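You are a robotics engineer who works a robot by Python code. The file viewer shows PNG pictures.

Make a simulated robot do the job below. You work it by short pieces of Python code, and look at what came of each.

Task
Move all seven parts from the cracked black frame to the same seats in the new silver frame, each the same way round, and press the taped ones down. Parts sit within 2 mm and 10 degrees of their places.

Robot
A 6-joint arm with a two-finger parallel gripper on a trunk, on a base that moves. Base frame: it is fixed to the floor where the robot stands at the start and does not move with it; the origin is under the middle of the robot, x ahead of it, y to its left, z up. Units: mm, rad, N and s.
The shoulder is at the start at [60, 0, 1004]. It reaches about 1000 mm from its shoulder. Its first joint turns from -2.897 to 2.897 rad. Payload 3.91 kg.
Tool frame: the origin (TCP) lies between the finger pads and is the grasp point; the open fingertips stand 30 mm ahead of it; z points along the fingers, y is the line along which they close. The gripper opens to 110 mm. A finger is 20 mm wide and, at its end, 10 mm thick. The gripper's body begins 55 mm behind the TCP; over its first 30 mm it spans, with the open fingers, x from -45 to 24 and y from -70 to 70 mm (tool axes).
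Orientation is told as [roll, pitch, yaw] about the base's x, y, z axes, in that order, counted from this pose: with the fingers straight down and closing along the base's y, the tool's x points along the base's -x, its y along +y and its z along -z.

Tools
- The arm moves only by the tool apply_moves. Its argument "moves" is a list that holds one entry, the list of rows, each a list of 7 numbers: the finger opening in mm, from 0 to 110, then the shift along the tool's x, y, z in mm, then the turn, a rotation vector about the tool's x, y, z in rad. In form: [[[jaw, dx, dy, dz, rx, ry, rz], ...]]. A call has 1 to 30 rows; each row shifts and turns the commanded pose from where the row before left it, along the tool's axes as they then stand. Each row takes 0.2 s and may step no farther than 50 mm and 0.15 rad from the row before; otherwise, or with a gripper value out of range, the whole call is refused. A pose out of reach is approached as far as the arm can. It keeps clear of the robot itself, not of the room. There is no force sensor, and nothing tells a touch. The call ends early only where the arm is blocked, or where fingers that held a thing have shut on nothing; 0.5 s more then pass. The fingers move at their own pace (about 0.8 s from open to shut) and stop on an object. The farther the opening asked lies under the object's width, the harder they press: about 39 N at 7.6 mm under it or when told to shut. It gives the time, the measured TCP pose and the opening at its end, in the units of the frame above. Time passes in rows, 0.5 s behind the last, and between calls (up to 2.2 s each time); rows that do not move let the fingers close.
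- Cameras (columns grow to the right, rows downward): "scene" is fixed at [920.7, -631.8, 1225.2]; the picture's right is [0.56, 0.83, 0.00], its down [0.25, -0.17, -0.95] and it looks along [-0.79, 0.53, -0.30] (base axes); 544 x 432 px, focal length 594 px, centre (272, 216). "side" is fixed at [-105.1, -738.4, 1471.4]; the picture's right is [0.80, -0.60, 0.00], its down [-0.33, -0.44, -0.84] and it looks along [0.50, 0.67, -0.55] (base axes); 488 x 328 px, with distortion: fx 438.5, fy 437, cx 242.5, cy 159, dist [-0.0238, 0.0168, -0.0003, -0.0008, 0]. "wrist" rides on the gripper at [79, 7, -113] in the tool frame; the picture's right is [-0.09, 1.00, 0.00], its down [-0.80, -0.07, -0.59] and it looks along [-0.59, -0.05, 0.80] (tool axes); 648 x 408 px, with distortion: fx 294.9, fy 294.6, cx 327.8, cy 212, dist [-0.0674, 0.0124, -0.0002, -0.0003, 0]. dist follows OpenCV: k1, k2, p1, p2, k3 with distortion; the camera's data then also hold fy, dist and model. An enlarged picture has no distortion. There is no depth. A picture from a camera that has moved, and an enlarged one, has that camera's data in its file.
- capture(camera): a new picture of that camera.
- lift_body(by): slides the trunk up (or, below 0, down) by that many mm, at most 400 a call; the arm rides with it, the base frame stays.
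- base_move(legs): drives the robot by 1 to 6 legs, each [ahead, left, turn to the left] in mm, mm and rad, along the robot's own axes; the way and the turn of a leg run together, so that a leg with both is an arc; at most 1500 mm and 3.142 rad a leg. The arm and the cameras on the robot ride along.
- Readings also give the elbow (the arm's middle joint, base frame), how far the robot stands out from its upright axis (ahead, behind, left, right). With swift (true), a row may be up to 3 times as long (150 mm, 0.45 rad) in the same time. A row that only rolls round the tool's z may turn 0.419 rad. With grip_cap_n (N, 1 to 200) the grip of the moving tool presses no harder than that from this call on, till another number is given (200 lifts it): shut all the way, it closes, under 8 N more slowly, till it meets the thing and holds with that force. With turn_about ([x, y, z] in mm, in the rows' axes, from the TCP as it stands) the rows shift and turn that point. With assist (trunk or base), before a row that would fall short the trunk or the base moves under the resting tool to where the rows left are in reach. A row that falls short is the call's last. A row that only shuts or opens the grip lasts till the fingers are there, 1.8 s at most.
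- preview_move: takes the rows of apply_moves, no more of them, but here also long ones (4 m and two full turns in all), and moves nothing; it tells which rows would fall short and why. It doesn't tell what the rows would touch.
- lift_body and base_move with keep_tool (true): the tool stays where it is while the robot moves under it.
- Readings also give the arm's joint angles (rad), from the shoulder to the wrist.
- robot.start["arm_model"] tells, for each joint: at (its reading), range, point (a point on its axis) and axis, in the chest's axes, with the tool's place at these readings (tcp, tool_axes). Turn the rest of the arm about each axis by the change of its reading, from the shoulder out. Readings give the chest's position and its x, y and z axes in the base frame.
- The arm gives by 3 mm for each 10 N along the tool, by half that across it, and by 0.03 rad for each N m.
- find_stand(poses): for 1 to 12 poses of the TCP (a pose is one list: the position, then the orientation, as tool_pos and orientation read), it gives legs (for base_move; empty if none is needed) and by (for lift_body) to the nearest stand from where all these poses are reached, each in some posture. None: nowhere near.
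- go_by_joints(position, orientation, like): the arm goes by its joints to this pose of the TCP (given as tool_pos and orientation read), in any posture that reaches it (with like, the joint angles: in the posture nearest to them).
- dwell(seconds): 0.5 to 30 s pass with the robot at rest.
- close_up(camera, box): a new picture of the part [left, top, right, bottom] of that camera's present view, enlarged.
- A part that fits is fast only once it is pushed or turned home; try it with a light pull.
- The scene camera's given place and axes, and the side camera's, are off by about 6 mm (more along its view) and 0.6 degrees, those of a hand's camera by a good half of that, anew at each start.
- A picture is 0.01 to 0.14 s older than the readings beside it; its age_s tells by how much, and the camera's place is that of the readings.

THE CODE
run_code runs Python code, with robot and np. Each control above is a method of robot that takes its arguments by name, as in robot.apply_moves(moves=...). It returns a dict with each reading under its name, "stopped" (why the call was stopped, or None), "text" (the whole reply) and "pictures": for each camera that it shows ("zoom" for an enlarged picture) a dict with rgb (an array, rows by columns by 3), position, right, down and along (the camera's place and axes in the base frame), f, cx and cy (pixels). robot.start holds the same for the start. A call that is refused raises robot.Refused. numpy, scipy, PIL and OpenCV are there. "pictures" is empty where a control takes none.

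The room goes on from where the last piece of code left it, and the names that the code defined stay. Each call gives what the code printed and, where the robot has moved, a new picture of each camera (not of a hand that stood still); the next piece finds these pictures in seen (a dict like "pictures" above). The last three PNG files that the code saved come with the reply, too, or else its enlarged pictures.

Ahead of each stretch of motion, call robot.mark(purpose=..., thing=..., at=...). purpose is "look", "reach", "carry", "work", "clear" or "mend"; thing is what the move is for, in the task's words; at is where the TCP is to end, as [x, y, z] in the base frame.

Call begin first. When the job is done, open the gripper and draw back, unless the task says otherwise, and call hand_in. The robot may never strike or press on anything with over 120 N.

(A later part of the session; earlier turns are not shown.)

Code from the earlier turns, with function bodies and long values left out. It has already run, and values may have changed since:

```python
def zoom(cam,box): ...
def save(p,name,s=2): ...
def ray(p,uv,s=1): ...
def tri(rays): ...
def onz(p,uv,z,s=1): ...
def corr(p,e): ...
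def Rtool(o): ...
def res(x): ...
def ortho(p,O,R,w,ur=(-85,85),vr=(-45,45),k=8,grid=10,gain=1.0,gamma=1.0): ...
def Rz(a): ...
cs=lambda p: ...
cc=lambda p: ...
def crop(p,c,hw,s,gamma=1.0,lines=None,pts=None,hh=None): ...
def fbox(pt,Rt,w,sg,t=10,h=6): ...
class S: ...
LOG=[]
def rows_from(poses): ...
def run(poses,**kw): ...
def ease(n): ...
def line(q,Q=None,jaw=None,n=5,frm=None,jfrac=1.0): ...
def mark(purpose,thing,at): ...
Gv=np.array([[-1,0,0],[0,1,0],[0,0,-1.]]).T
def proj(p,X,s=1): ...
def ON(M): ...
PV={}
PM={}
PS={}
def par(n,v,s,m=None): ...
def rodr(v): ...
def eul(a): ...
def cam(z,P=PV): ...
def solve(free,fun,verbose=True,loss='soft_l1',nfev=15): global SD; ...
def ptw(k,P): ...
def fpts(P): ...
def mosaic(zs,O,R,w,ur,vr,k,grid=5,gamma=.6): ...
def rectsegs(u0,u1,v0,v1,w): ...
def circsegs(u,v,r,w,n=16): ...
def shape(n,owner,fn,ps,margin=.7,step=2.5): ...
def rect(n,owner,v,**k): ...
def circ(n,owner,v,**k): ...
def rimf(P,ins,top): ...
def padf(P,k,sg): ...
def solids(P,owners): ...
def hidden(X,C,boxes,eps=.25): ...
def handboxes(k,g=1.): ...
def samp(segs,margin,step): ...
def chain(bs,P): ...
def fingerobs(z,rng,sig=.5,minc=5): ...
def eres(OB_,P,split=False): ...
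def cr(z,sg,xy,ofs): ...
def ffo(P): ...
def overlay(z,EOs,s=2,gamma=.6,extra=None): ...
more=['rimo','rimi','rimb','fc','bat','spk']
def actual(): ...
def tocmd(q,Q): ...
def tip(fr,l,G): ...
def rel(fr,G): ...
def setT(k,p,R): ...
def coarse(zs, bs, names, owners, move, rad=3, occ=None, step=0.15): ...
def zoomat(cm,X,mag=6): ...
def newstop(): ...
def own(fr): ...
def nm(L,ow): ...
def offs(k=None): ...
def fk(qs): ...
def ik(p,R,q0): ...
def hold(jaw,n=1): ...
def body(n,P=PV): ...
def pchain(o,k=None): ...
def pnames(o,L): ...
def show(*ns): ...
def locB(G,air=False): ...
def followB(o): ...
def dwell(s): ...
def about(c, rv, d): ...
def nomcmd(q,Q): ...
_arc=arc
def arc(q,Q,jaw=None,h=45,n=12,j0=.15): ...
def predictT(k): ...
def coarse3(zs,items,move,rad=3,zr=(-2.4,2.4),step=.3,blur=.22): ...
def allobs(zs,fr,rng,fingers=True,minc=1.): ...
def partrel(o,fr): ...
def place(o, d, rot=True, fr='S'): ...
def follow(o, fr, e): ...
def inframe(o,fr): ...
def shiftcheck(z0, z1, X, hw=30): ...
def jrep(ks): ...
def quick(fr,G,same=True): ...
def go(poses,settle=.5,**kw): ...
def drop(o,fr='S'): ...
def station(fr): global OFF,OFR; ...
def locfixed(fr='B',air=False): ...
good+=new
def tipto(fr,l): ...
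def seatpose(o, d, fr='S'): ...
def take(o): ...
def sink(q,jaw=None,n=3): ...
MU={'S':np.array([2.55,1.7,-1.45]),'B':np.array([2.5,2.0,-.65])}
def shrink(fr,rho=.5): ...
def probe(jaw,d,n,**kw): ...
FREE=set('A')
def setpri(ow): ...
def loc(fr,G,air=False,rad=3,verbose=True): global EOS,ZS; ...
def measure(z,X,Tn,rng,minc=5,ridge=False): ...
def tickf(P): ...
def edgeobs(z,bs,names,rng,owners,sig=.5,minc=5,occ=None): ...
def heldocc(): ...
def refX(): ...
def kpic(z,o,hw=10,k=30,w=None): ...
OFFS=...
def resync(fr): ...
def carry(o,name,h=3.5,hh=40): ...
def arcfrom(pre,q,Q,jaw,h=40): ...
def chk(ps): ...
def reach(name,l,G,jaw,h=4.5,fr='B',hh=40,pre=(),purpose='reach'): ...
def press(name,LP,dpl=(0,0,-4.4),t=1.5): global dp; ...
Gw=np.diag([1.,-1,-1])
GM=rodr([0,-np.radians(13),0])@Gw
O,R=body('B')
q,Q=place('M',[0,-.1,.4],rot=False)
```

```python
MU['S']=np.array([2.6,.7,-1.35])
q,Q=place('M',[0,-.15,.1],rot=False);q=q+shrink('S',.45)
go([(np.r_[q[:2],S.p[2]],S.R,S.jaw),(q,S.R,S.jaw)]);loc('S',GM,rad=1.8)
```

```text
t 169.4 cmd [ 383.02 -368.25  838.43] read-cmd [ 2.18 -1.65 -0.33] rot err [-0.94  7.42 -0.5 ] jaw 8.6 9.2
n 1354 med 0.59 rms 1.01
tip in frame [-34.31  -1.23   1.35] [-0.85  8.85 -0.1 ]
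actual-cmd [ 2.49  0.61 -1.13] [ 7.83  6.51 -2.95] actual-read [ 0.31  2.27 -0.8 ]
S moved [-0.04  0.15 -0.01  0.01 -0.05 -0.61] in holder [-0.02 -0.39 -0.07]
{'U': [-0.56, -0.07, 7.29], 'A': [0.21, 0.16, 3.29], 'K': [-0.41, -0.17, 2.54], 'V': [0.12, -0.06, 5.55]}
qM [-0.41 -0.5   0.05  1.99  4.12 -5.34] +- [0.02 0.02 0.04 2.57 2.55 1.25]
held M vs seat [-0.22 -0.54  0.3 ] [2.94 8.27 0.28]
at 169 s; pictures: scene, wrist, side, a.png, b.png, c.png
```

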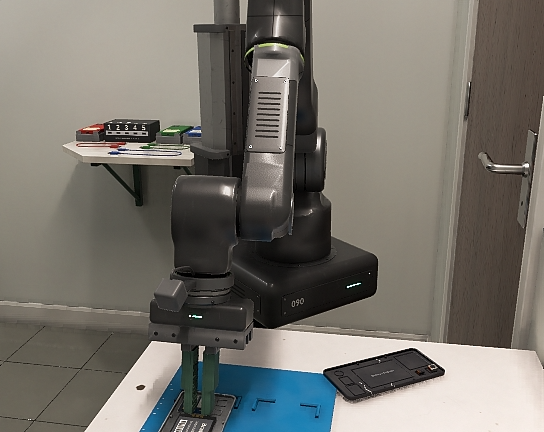

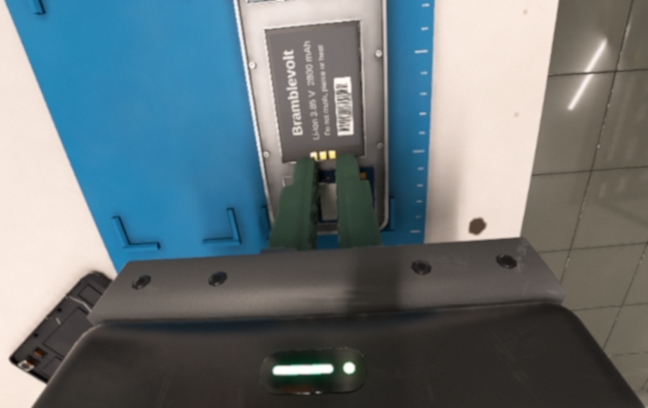

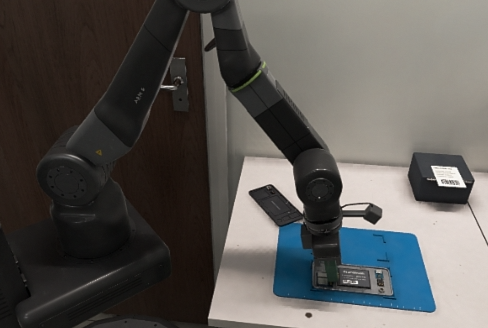

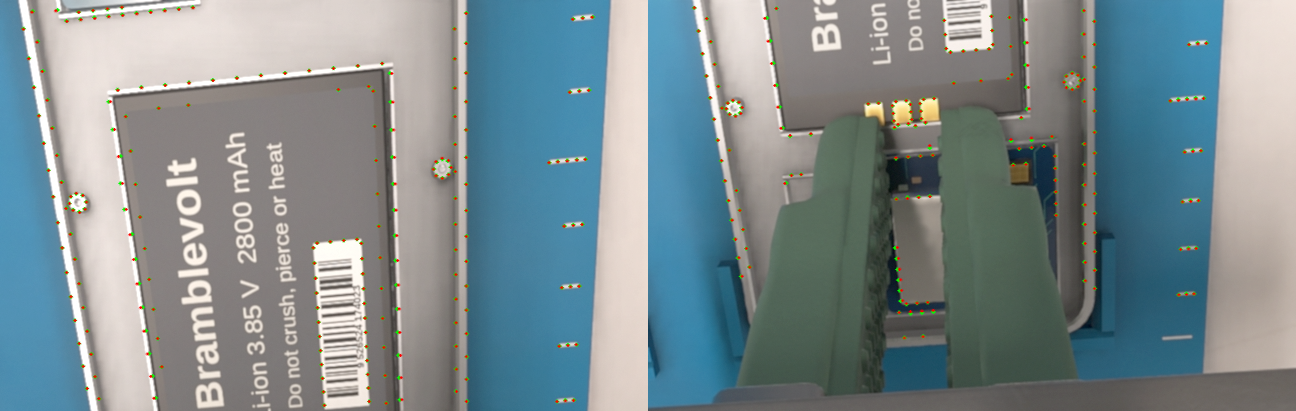

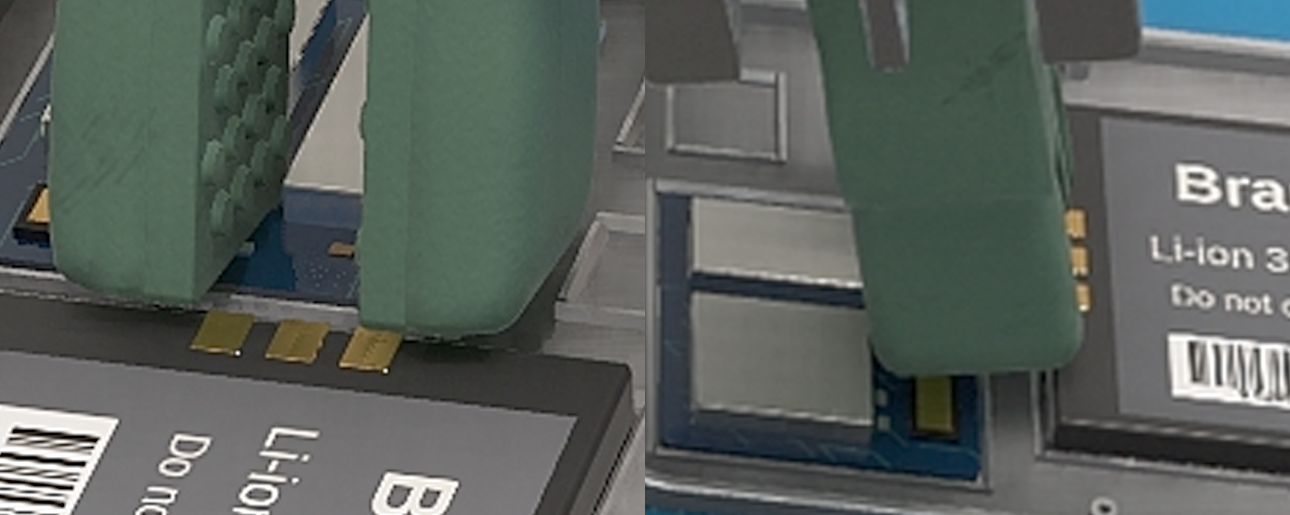

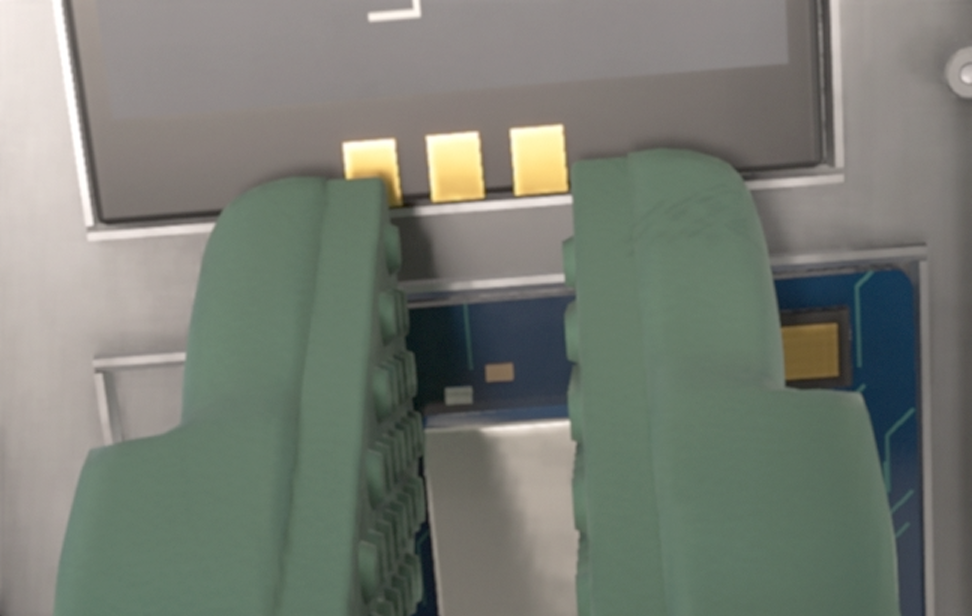

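```python
drop('M');mark('clear','main board',actual()[0])
go(hold(13.,1));FREE.add('M');loc('S',GM,rad=1.5);FREE.discard('M')
O,R=body('B');zr=[zoomat(c,O+R@[-52,12,0],6) for c in ('scene','side','wrist')];zf2=[zr[0],zr[1],zoomat('scene',O+R@[40,0,0]),zoomat('side',O)]
PM['B']=PV['B'].copy();PS['B']=np.array([1,1,.1,.003,.001,.02]);B0=PV['B'].copy()
for rng in (3,2):
    EO=[o for o in allobs(zf2,'B',rng,False) if o['bs']==('B',)];solve(['B'],lambda P:eres(EO,P),nfev=5)
print((PV['B']-B0)*[1,1,1,1e3,1e3,1e3])
PV['qR']=np.array([-2.04,.74,.58,-.03,.148,-.147])
def fitpart(o,zs,ps,rngs=(5,4,3)):
    PM['q'+o]=PV['q'+o].copy();PS['q'+o]=np.array(ps)
    for rng in rngs:
        EO=[]
        for z in zs: EO+=edgeobs(z,pchain(o),pnames(o,good),rng,o)+edgeobs(z,pchain(o),pnames(o,more),rng,o,sig=1,minc=2.5)
        solve(['q'+o],lambda P:eres(EO,P)*min(1,3/rng),nfev=8,verbose=rng==rngs[-1])
    show('q'+o);return EO
E1=fitpart('R',zr[:2],[1,1,.5,.05,.05,.1]);E2=fitpart('F',zr[:2],[1,1,.2,.02,.02,.05])
save(np.hstack([crop(dict(cam(z),rgb=overlay(z,E1+E2,1,.7)),proj(cam(z),O+R@[-52,18,0]),hw,650/2/hw,1,hh=hw*.7)[:450,:645] for z,hw in zip(zr[:2],(100,60))]),'c.png',1)
```

```text
t 170.5 cmd [ 383.02 -368.25  838.43] read-cmd [ 1.98 -1.95 -0.13] rot err [-0.94  7.42 -0.5 ] jaw 13.0 12.4
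n 1380 med 0.61 rms 1.03
tip in frame [-34.25  -1.61   1.52] [1.86 9.27 0.11]
actual-cmd [ 2.11  0.25 -0.96] [ 9.91  4.82 -1.45] actual-read [ 0.13  2.2  -0.82]
S moved [-0.06  0.05  0.01 -0.03 -0.15  1.29] in holder [-0.1  -0.4  -0.07]
{'M': [-0.24, -0.12, -8.99], 'U': [-0.48, -0.07, 15.58], 'A': [0.21, 0.14, 2.93], 'K': [-0.35, -0.19, 3.45], 'V': [0.15, -0.05, 5.48]}
qM [-0.24 -0.12 -0.03  8.05  8.72 -8.99] +- [0.03 0.02 0.04 3.54 2.79 1.48]
n 877 med 0.39 rms 0.88
n 878 med 0.38 rms 0.86
[-0.01 -0.05  0.02 -0.38  0.13  0.17]
n 88 med 0.35 rms 1.01
qR [  -1.92    0.77    0.56  -35.35  135.08 -136.86] +- [ 0.06  0.05  0.04  7.34  7.21 10.77]
n 84 med 0.3 rms 1.44
qF [ 0.01  0.64 -0.14  2.33 -3.38  0.13] +- [ 0.08  0.08  0.05 13.19 10.92 20.72]
at 171 s; pictures: scene, wrist, side, a.png, b.png, c.png
```

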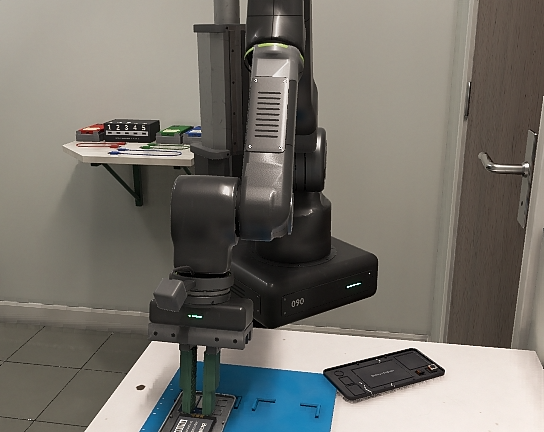

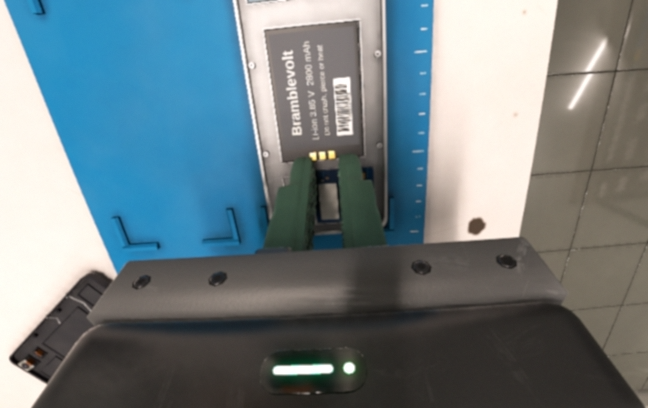

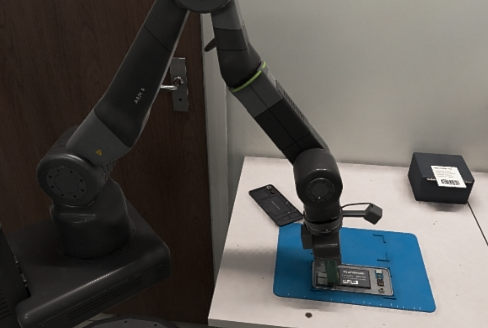

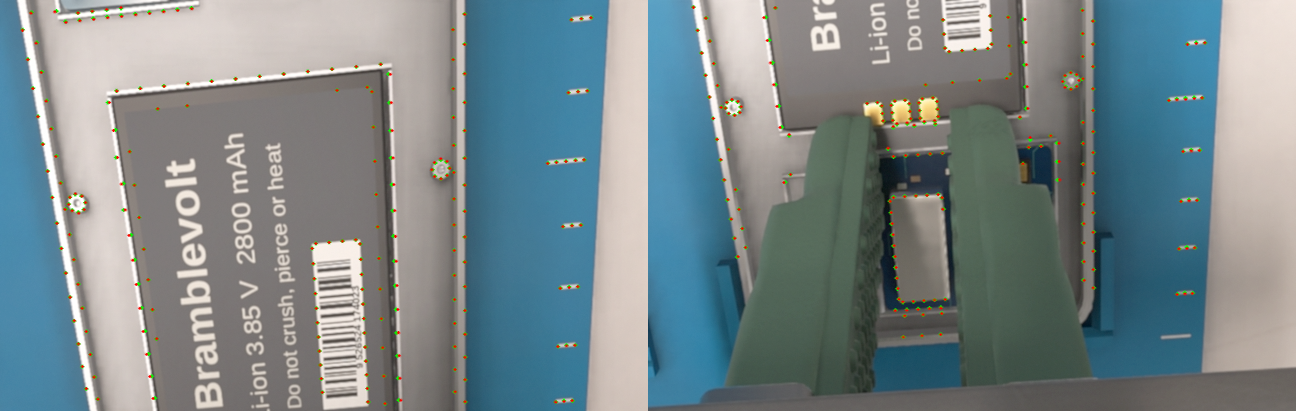

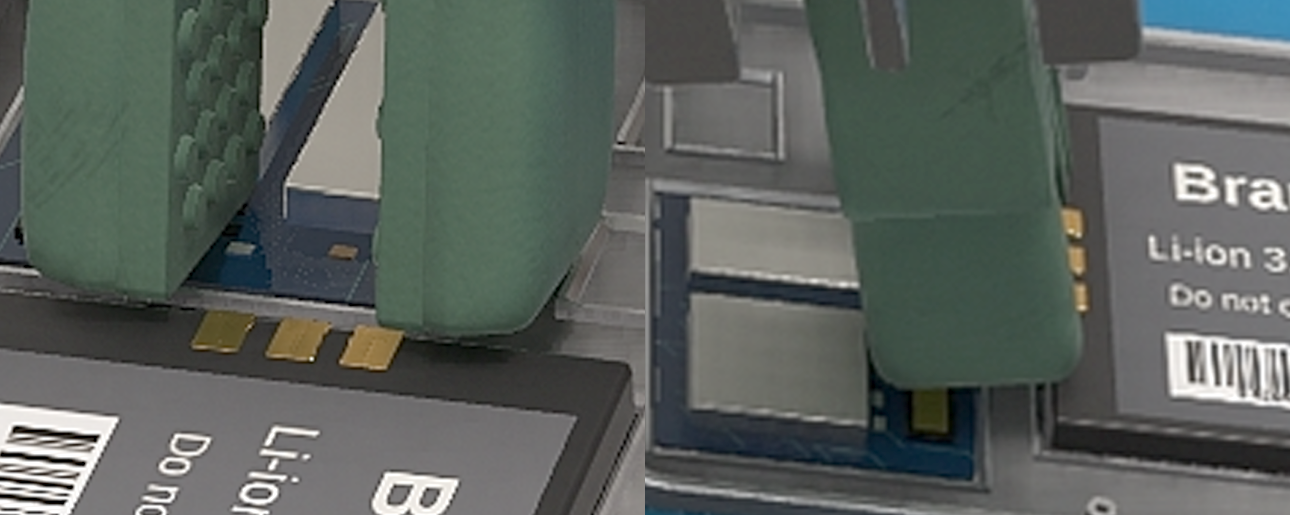

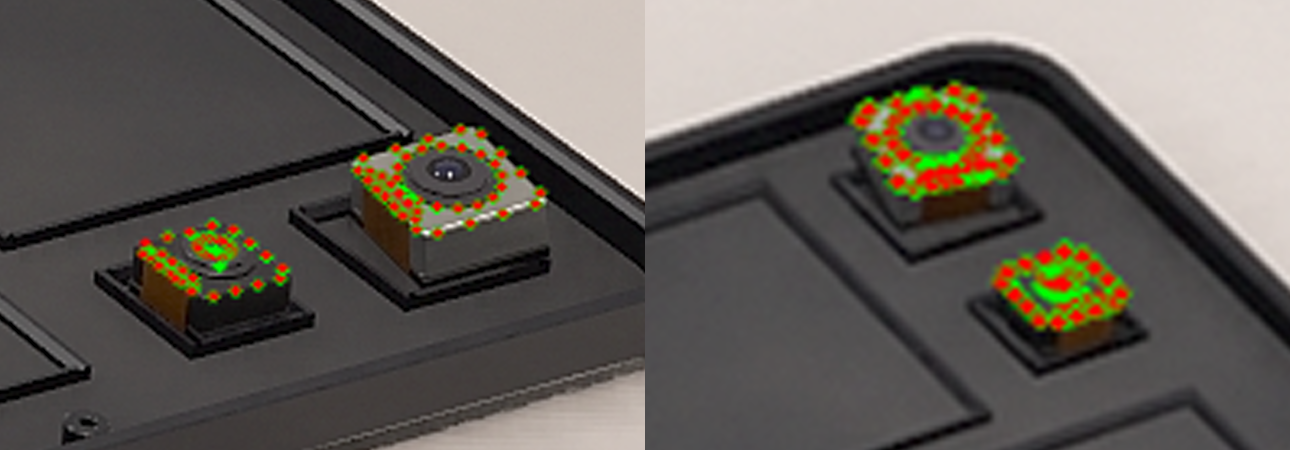

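```python
print([(round(l[2],1),l[3]['grip_width']) for l in LOG[40:]])
MU['S']=np.array([2.45,.7,-1.3]);OFFS['S']=(MU['S'],np.array([.007,.005,-.002]));station('S')
LP=np.array([-53.5,-10.3,1.3]);O,R=body('S');mark('work','main board',tip('S',LP,Gw)[0])
qh,Q=nomcmd(*tip('S',LP+[0,0,2.5],Gw));qc=qh-[0,0,2.5];dp=np.array([0,0,-3.8])
pre=[(S.p+[0,0,1.2],S.R,13.),(S.p+[0,0,3.6],S.R,13.)]
s0=(S.p,S.R);S.p=pre[-1][0];mid=_arc(qh,Q,13.,3,6);S.p,S.R=s0
go(chk(pre+mid+[(qc+[0,0,1.],Q,13.)]+[(qc+dp*s,Q,13.) for s in (.1,.5,.85,1)]),settle=1.);loc('S',Gw,rad=2.4)
```

```text
[(0, 10.8), (0, 10.8), (0, 10.4), (13.7, 14.6), (13.7, 14.5), (22, 22.2), (22, 22.2), (22, 22.2), (22, 22.3), (22, 22.2), (2, 0.0), (14.0, 14.1), (14.0, 14.1), (8.7, 10.4), (14.3, 14.2), (14.3, 14.2), (14.3, 14.2), (14.3, 14.2), (8.0, 8.4), (12.8, 12.6), (12.8, 12.6), (12.8, 12.6), (9.3, 9.8), (9.3, 9.8), (9.3, 9.8), (9.3, 9.8), (2, 0.0), (2, 0.0), (13.6, 14.1), (13.6, 14.1), (9.6, 10.1), (9.6, 10.1), (9.6, 10.1), (9.6, 10.1), (9.6, 10.1), (2, 0.0), (2, 0.0), (69.5, 69.4), (69.5, 69.4), (61.7, 63.4), (61.7, 63.4), (2, 0.1), (2, 0.1), (12.2, 11.8), (12.2, 11.8), (12.2, 11.8), (8.6, 9.2), (8.6, 9.2), (8.6, 9.2), (8.6, 9.2), (8.6, 9.2), (13.0, 12.4)]
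Traceback (most recent call last):
  File "code110", line 7, in <module>
    go(chk(pre+mid+[(qc+[0,0,1.],Q,13.)]+[(qc+dp*s,Q,13.) for s in (.1,.5,.85,1)]),settle=1.);loc('S',Gw,rad=2.4)
       ~~~^^^^^^^^^^^^^^^^^^^^^^^^^^^^^^^^^^^^^^^^^^^^^^^^^^^^^^^^^^^^^^^^^^^^^^^^
  File "code86", line 9, in chk
    if 'every row is in reach' not in t: raise RuntimeError(t)
                                         ^^^^^^^^^^^^^^^^^^^^^
RuntimeError: would fall short: row 6 (row 6: joint 6 at its end (1 is at the shoulder); short by 7.0 mm and 0.087 rad; no clear posture reaches the last pose from here; it does with the base 100.0 mm ahead and 0.0 to the left; it does with the tool turned by [0.192, -0.192, 0.0] rad about the base axes; with assist the robot looks for a place from which the rows are in reach)
at 171 s; pictures: scene, wrist, side
```

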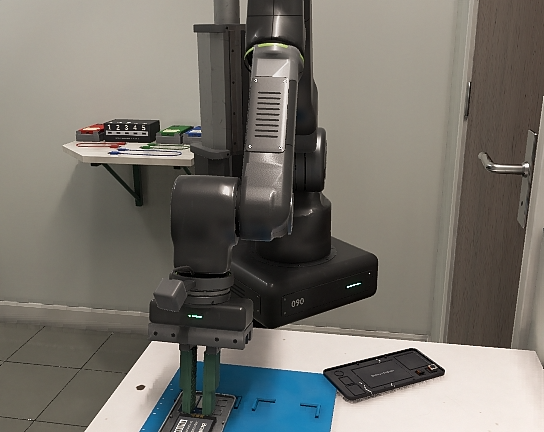

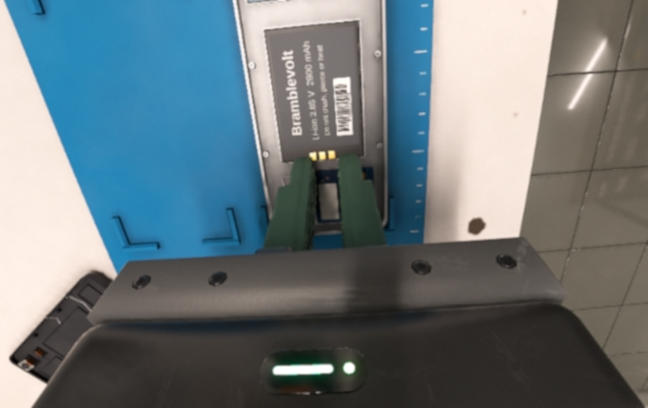

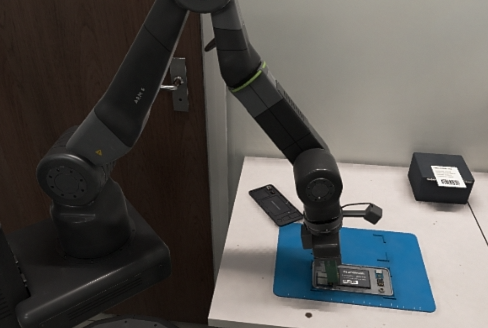

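```python
for k in (62,65,69,73,79,84,86,len(LOG)): print(k,LOG[k-1][3]['joint angles'],LOG[k-1][3]['chest position'],LOG[k-1][3]['tool_pos'])
print(S.last['text'])
def prev(fr,l,G):
    q,Q=tip(fr,l,G);q=q-MU[fr];ps=[(S.p+[0,0,20],S.R,13.),(q+[0,0,20],Q,13.),(q,Q,13.)]
    return robot.preview_move(moves=[rows_from(ps)])['text']
for fr,l,G,n in (('S',[-53.5,-10.3,-3],Gw,'M press'),('S',[-59.5,18.6,1],Gw,'R'),('S',[-41.4,18.6,1],Gw,'F'),('B',[-61,19.5,1],rodr([0,0,-.14])@Gw,'R'),('B',[-41.4,19,0],rodr([.087,0,0])@Gw,'F'),('S',[-59.5,18.6,1],Gv,'R Gv'),('S',[-41.4,18.6,1],Gv,'F Gv')):
    print(fr,n,prev(fr,l,G))
```

```text
62 [0.326, 0.642, 0.0, 2.007, 0.073, 0.218, -0.225] [0.3, -0.1, 1002.9] [415.3, -186.7, 836.6]
65 [0.862, 0.963, 0.0, 1.169, 0.311, 1.044, -1.81] [2.3, -2.3, 1003.9] [437.6, -452.7, 839.5]
69 [0.293, 0.721, 0.0, 1.761, -0.037, 0.656, -0.105] [1.3, -1.5, 1003.8] [453.3, -191.1, 839.6]
73 [0.696, 0.946, 0.0, 1.25, -0.014, 0.944, -1.466] [0.6, -1.7, 1004.0] [465.5, -427.3, 839.6]
79 [0.719, 0.857, 0.0, 1.454, -0.003, 0.845, -1.527] [0.3, -3.1, 1004.0] [410.0, -394.1, 837.1]
84 [-0.042, 0.7, 0.0, 1.927, -0.435, 0.609, -0.993] [1.3, -0.2, 1002.8] [451.6, -92.3, 840.5]
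86 [-0.042, 0.716, 0.0, 1.929, -0.445, 0.595, -0.981] [1.4, -0.2, 1002.8] [451.0, -92.0, 836.0]
92 [0.709, 0.752, 0.0, 1.731, -0.054, 0.436, -3.021] [-0.0, -1.2, 1003.6] [385.0, -370.2, 838.3]
time: 170.5
tool_pos: [385.0, -370.2, 838.3]
orientation: [0.007, 0.223, 2.36]
grip_width: 12.4
joint angles: [0.709, 0.752, 0.0, 1.731, -0.054, 0.436, -3.021]
elbow: [255.3, -166.5, 1353.5]
trunk travel left (down, up): [-419.0, 121.0]
robot x, y, heading: [-0.2, 2.3, 0.002]
stands out: [453.0, 280.0, 280.0, 433.0]
chest position: [-0.0, -1.2, 1003.6]
chest axes: [[1.0, 0.0, -0.0008], [0.0, 1.0, 0.0012], [0.0008, -0.0012, 1.0]]
S M press would fall short: row 2, 3 (row 2: joint 6 at its end (1 is at the shoulder); short by 10.0 mm and 0.122 rad; no clear posture reaches the last pose from here; it does with the base 100.0 mm ahead and 0.0 to the left; it does with the tool turned by [0.192, -0.192, 0.0] rad about the base axes; with assist the robot looks for a place from which the rows are in reach)
S R every row is in reach
S F every row is in reach
B R every row is in reach
B F every row is in reach
S R Gv would fall short: row 2, 3 (row 2: joint 6 at its end (1 is at the shoulder); short by 26.0 mm and 3.124 rad; another posture of the arm reaches the last pose; with assist the robot looks for a place from which the rows are in reach)
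S F Gv would fall short: row 2, 3 (row 2: joint 6 at its end (1 is at the shoulder); short by 19.0 mm and 3.124 rad; another posture of the arm reaches the last pose; with assist the robot looks for a place from which the rows are in reach)
at 171 s; pictures: scene, wrist, side
```

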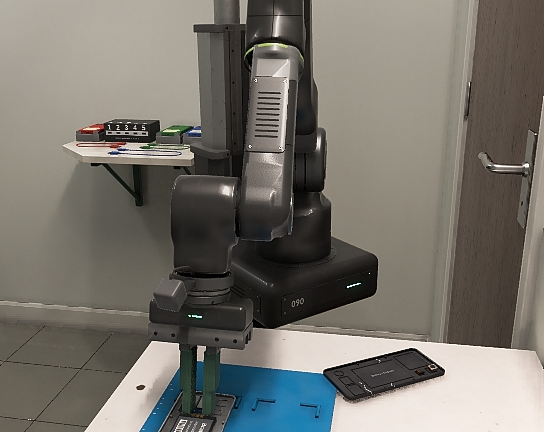

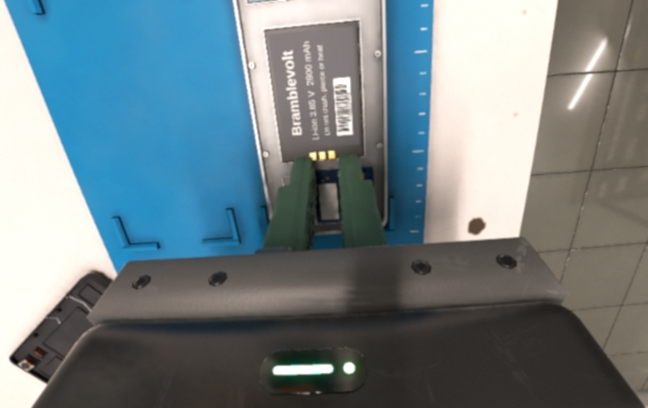

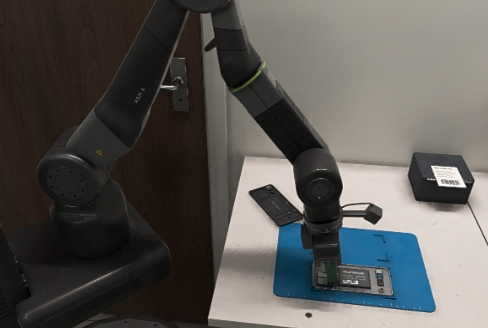

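```python
for y in (.01,.02,.04):
    print(y,[prev('S',l,rodr([0,0,y])@Gw)[:60] for l in ([-59.5,18.6,1],[-41.4,18.6,1])])
GP=rodr([0,0,-.2])@Gw;LP=np.array([-53.5,-10.3,1.3]);O,R=body('S');station('S');mark('work','main board',tip('S',LP,GP)[0])
qh,Q=nomcmd(*tip('S',LP+[0,0,2.5],GP));qc=qh-[0,0,2.5];dp=np.array([0,0,-3.8])
pre=[(S.p+[0,0,1.2],S.R,13.),(S.p+[0,0,3.6],S.R,13.)]
s0=(S.p,S.R);S.p=pre[-1][0];mid=_arc(qh,Q,13.,3,6);S.p,S.R=s0
go(chk(pre+mid+[(qc+[0,0,1.],Q,13.)]+[(qc+dp*s,Q,13.) for s in (.1,.5,.85,1)]),settle=1.);loc('S',GP,rad=2.4)
```

```text
0.01 ['every row is in reach', 'every row is in reach']
0.02 ['every row is in reach', 'every row is in reach']
0.04 ['would fall short: row 2, 3 (row 2: joint 6 at its end (1 is ', 'would fall short: row 2, 3 (row 2: joint 6 at its end (1 is ']
t 174.2 cmd [ 367.54 -365.79  835.46] read-cmd [ 0.96 -1.21  2.24] rot err [-1.12  5.28  0.58] jaw 13.0 12.4
n 1546 med 0.6 rms 1.13
tip in frame [-53.41 -10.32   1.53] [-3.94 -1.71  1.86]
actual-cmd [2.59 0.73 2.7 ] [ 2.88  6.33 -1.38] actual-read [1.63 1.94 0.45]
S moved [ 0.02 -0.08 -0.02  0.08 -0.26 -1.23] in holder [-0.03 -0.44 -0.09]
{'M': [-0.03, -0.26, -7.12], 'U': [-0.43, -0.08, 6.18], 'A': [0.28, 0.16, 2.49], 'K': [-0.41, -0.18, 3.62], 'V': [0.1, -0.05, 5.51]}
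at 174 s; pictures: scene, wrist, side, a.png, b.png, c.png
```

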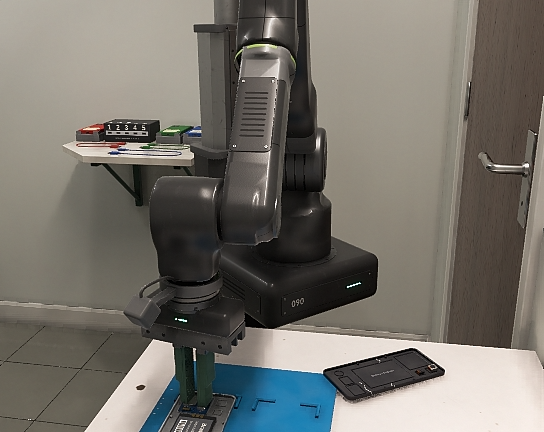

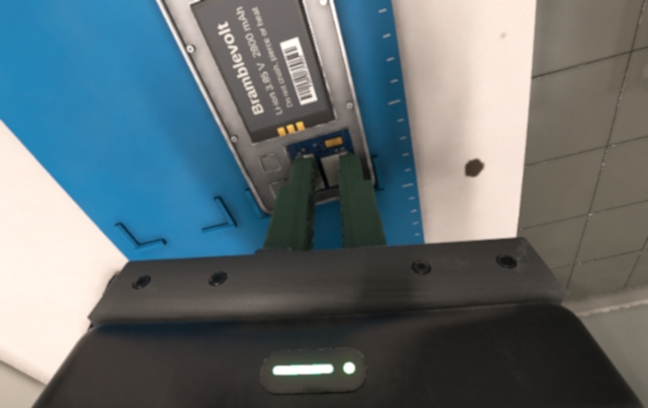

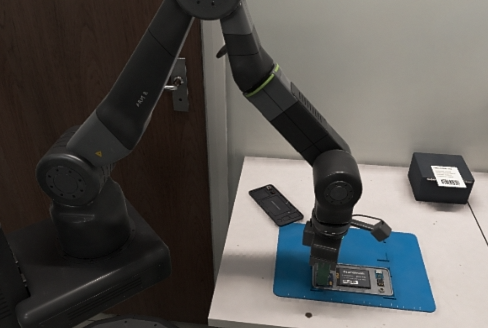

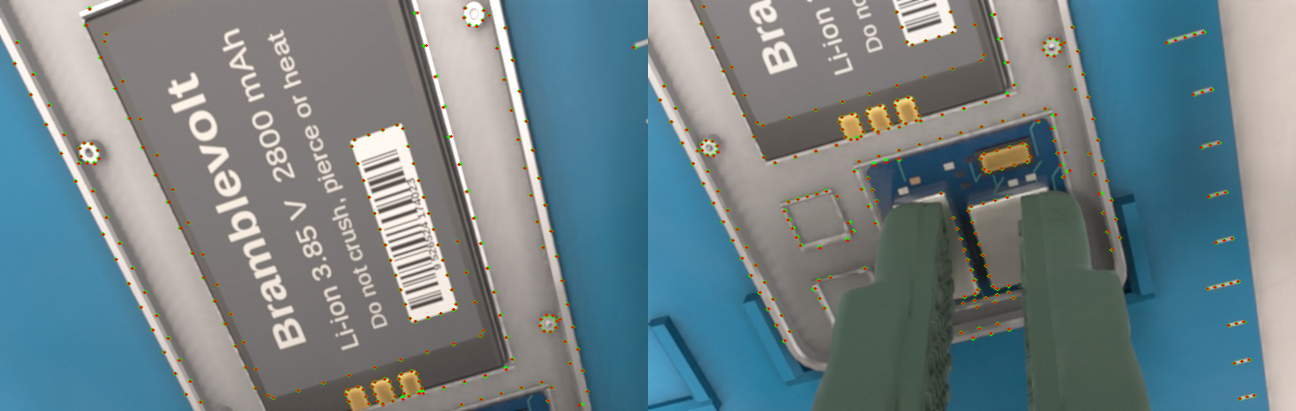

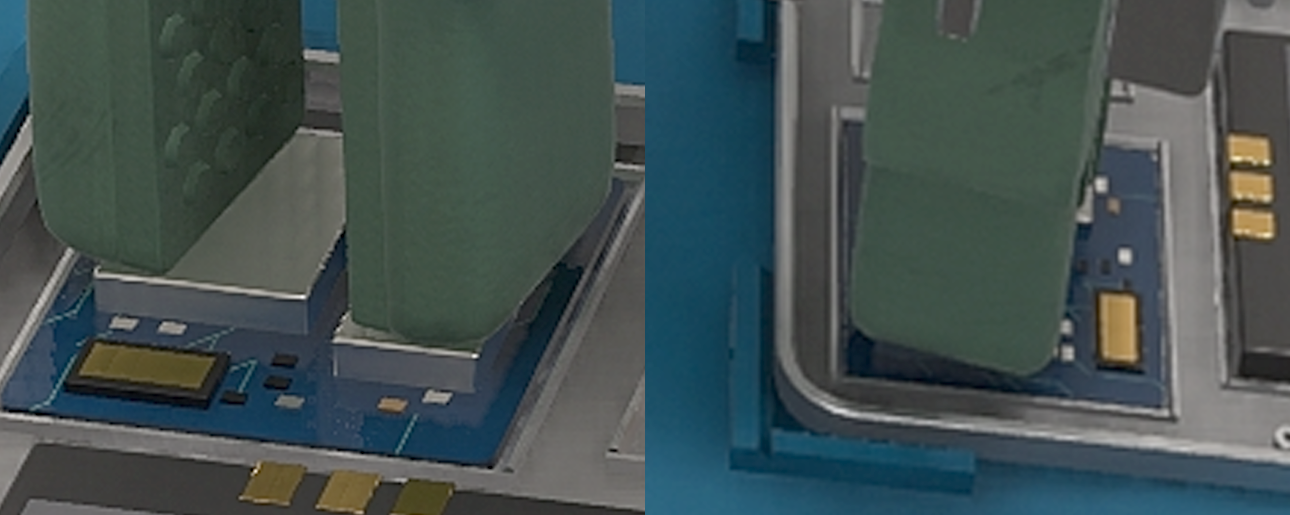

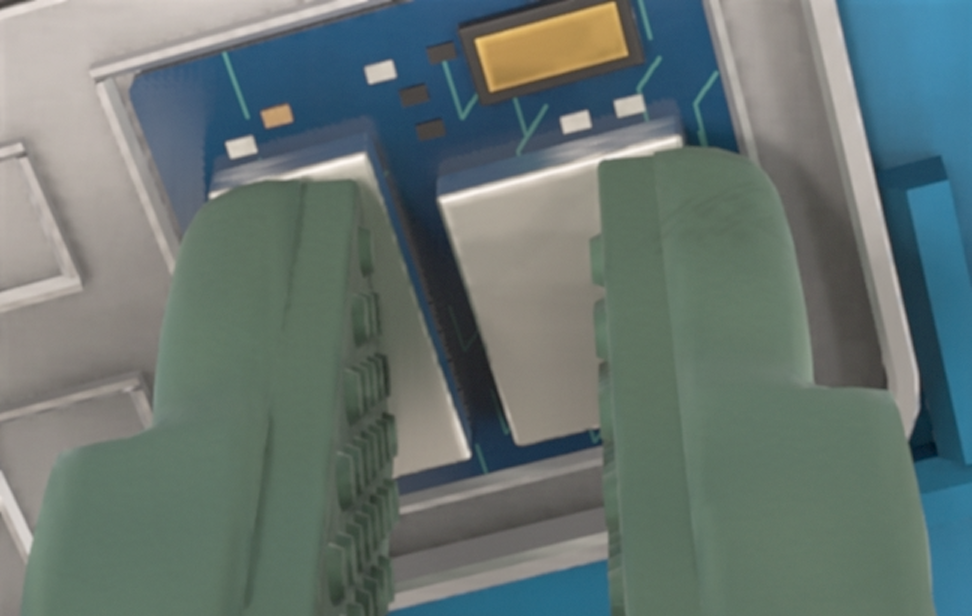

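```python
GR=rodr([0,0,-.142])@Gw;LR=np.array([-60.8,19.55,1.3])+1.5*GR[:,0]
MU['B']=np.array([2.5,1.6,-1.3]);OFFS['B']=(MU['B'],np.array([.003,.0015,-.001]))
pre=[(S.p-dp*s,S.R,13.) for s in (.4,.9,1.45)]
reach('rear camera',LR,GR,13.,h=4.2,pre=pre,hh=35);loc('B',GR)
```

```text
t 178.9 cmd [474.07 -76.24 840.99] read-cmd [ 1.63  0.94 -1.49] rot err [-2.05  4.31  1.02] jaw 13.0 12.4
n 1069 med 0.43 rms 0.87
tip in frame [-60.57  19.61   4.7 ] [-0.04 -1.69  1.26]
actual-cmd [ 2.88  2.81 -2.11] [1.02 1.32 0.77] actual-read [ 1.25  1.88 -0.62]
B moved [-0.05 -0.04  0.02  0.56 -0.24  0.5 ]  
{'R': [-1.74, 0.73, -135.95], 'F': [0.07, 0.69, -5.33]}
qR [  -1.74    0.73    0.9   -38.37  142.16 -135.95] +- [ 0.08  0.07  0.11 12.42  6.94  5.13]
at 179 s; pictures: scene, wrist, side, a.png, b.png, c.png
```

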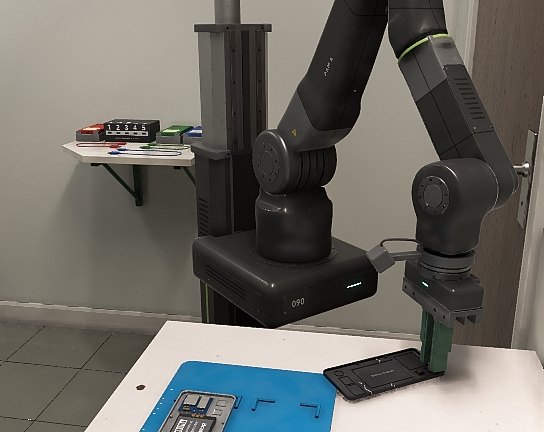

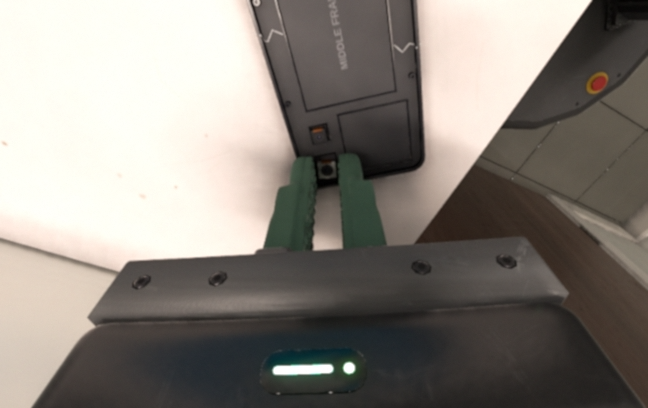

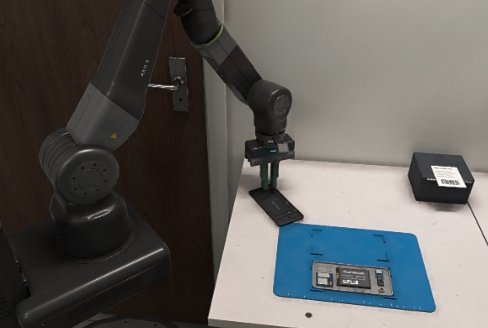

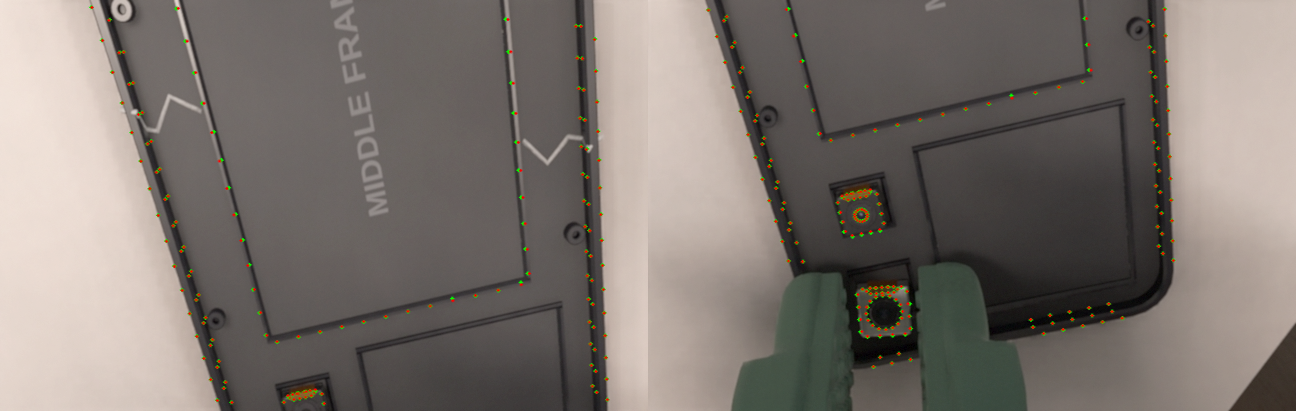

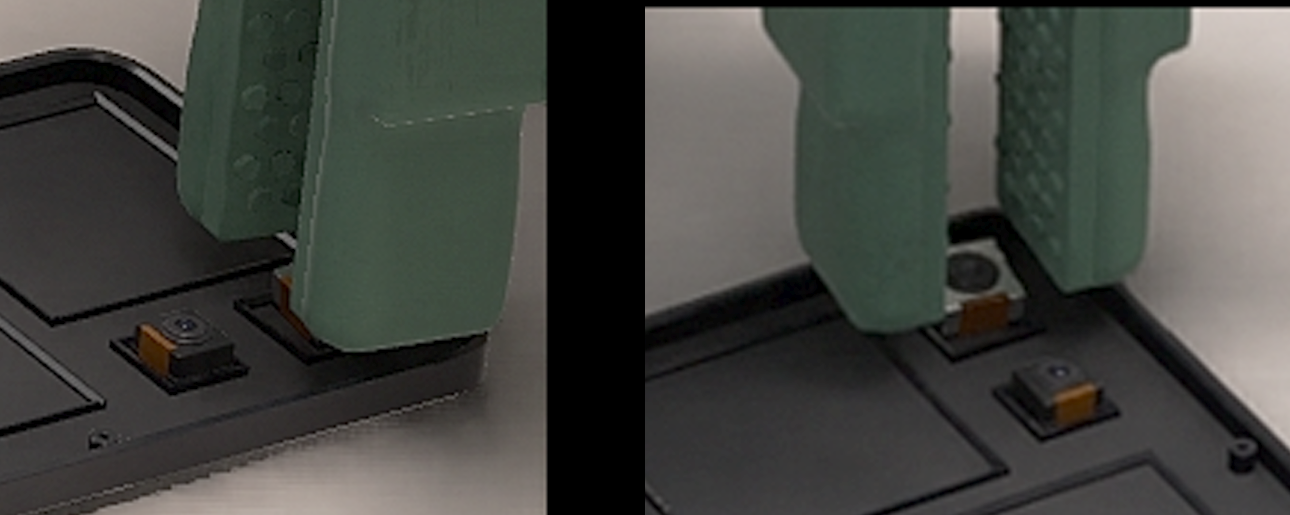

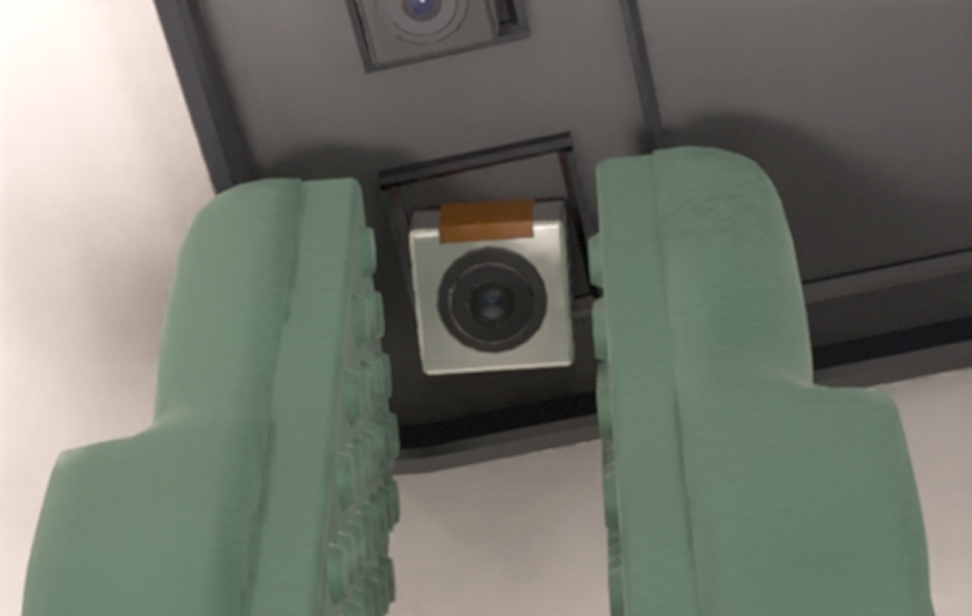

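```python
MU['B']=np.array([2.6,2.0,-1.55]);LR=np.array([-60.8,19.5,1.35])+.8*GR[:,0]
go(sink(tipto('B',LR)+shrink('B',.45),None,3));loc('B',GR,rad=1.8)
```

```text
t 180.3 cmd [473.91 -76.38 837.35] read-cmd [ 2.39 -0.82 -2.25] rot err [-2.05  4.31  1.02] jaw 13.0 12.4
n 1039 med 0.43 rms 0.85
tip in frame [-59.22  19.84   1.16] [13.79 -4.59  2.57]
actual-cmd [ 3.23  1.32 -1.94] [1.91 0.49 1.25] actual-read [0.84 2.13 0.31]
B moved [  0.15  -0.14   0.06 -13.13   3.9   -0.87]  
{'R': [-1.89, 0.86, -144.63], 'F': [0.1, 0.67, -8.4]}
qR [  -1.89    0.86    0.69  -23.26  149.73 -144.63] +- [ 0.08  0.07  0.12 11.85  6.63  4.75]
at 180 s; pictures: scene, wrist, side, a.png, b.png, c.png
```

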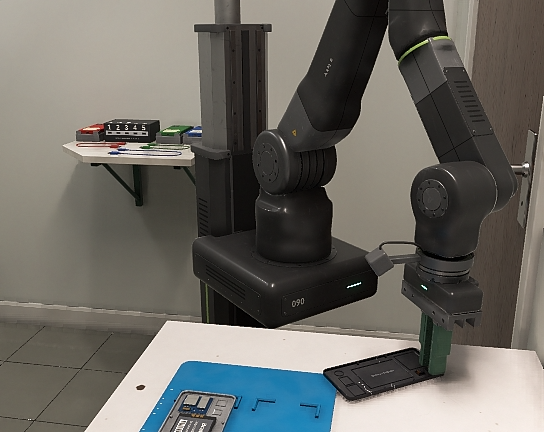

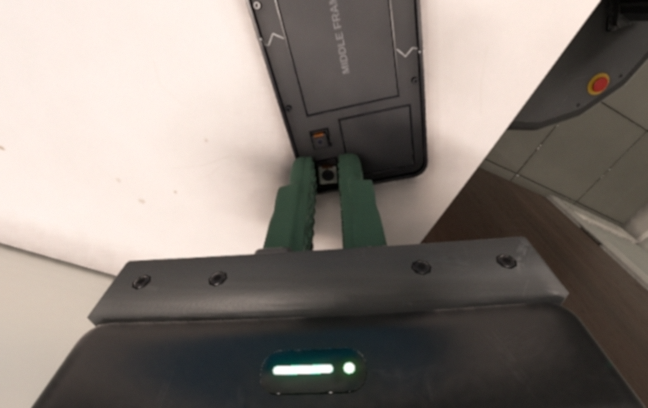

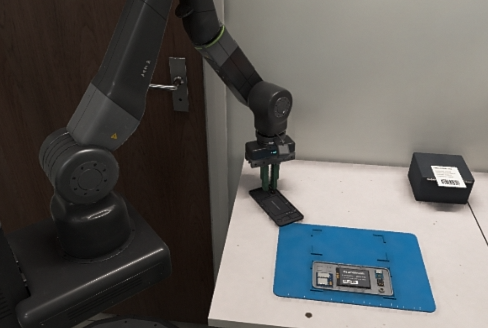

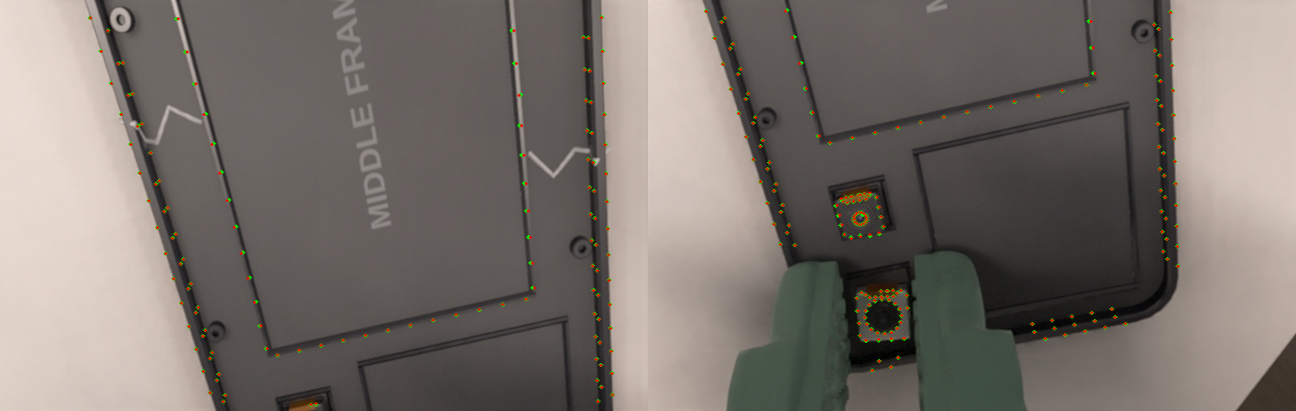

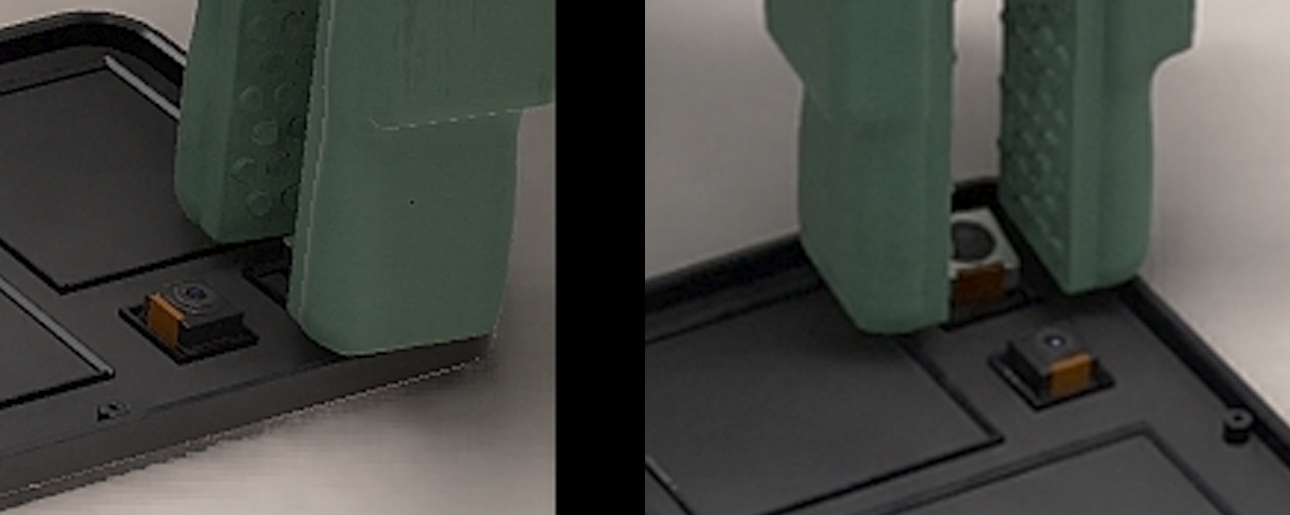

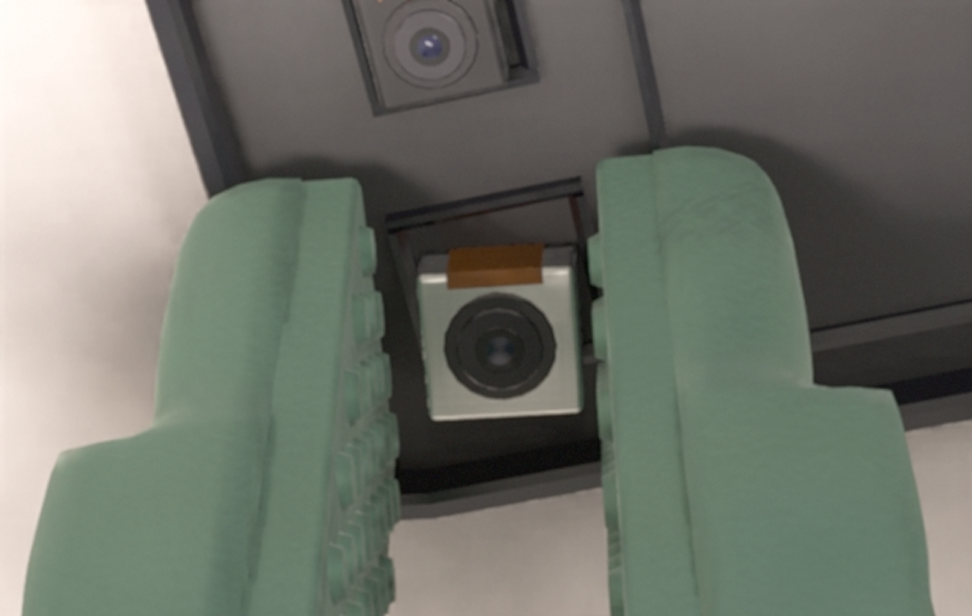

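```python
go(hold(8.3,1));loc('B',GR,rad=1.8)
```

```text
t 181.6 cmd [473.91 -76.38 837.35] read-cmd [ 2.19 -0.72 -2.25] rot err [-2.05  4.31  1.02] jaw 8.3 8.4
n 1000 med 0.4 rms 0.78
tip in frame [-59.16  20.01   1.35] [ 2.92  0.67 -1.45]
actual-cmd [ 2.96  1.39 -1.86] [3.88 0.2  0.45] actual-read [0.77 2.11 0.39]
B moved [-0.24  0.12 -0.13 10.75 -3.25  3.24]  
{'R': [-1.71, 1.36, -139.29], 'F': [0.05, 0.16, 9.37]}
qR [  -1.71    1.36    1.04  -33.57  162.09 -139.29] +- [ 0.11  0.09  0.17 14.53  7.57  6.01]
at 182 s; pictures: scene, wrist, side, a.png, b.png, c.png
```

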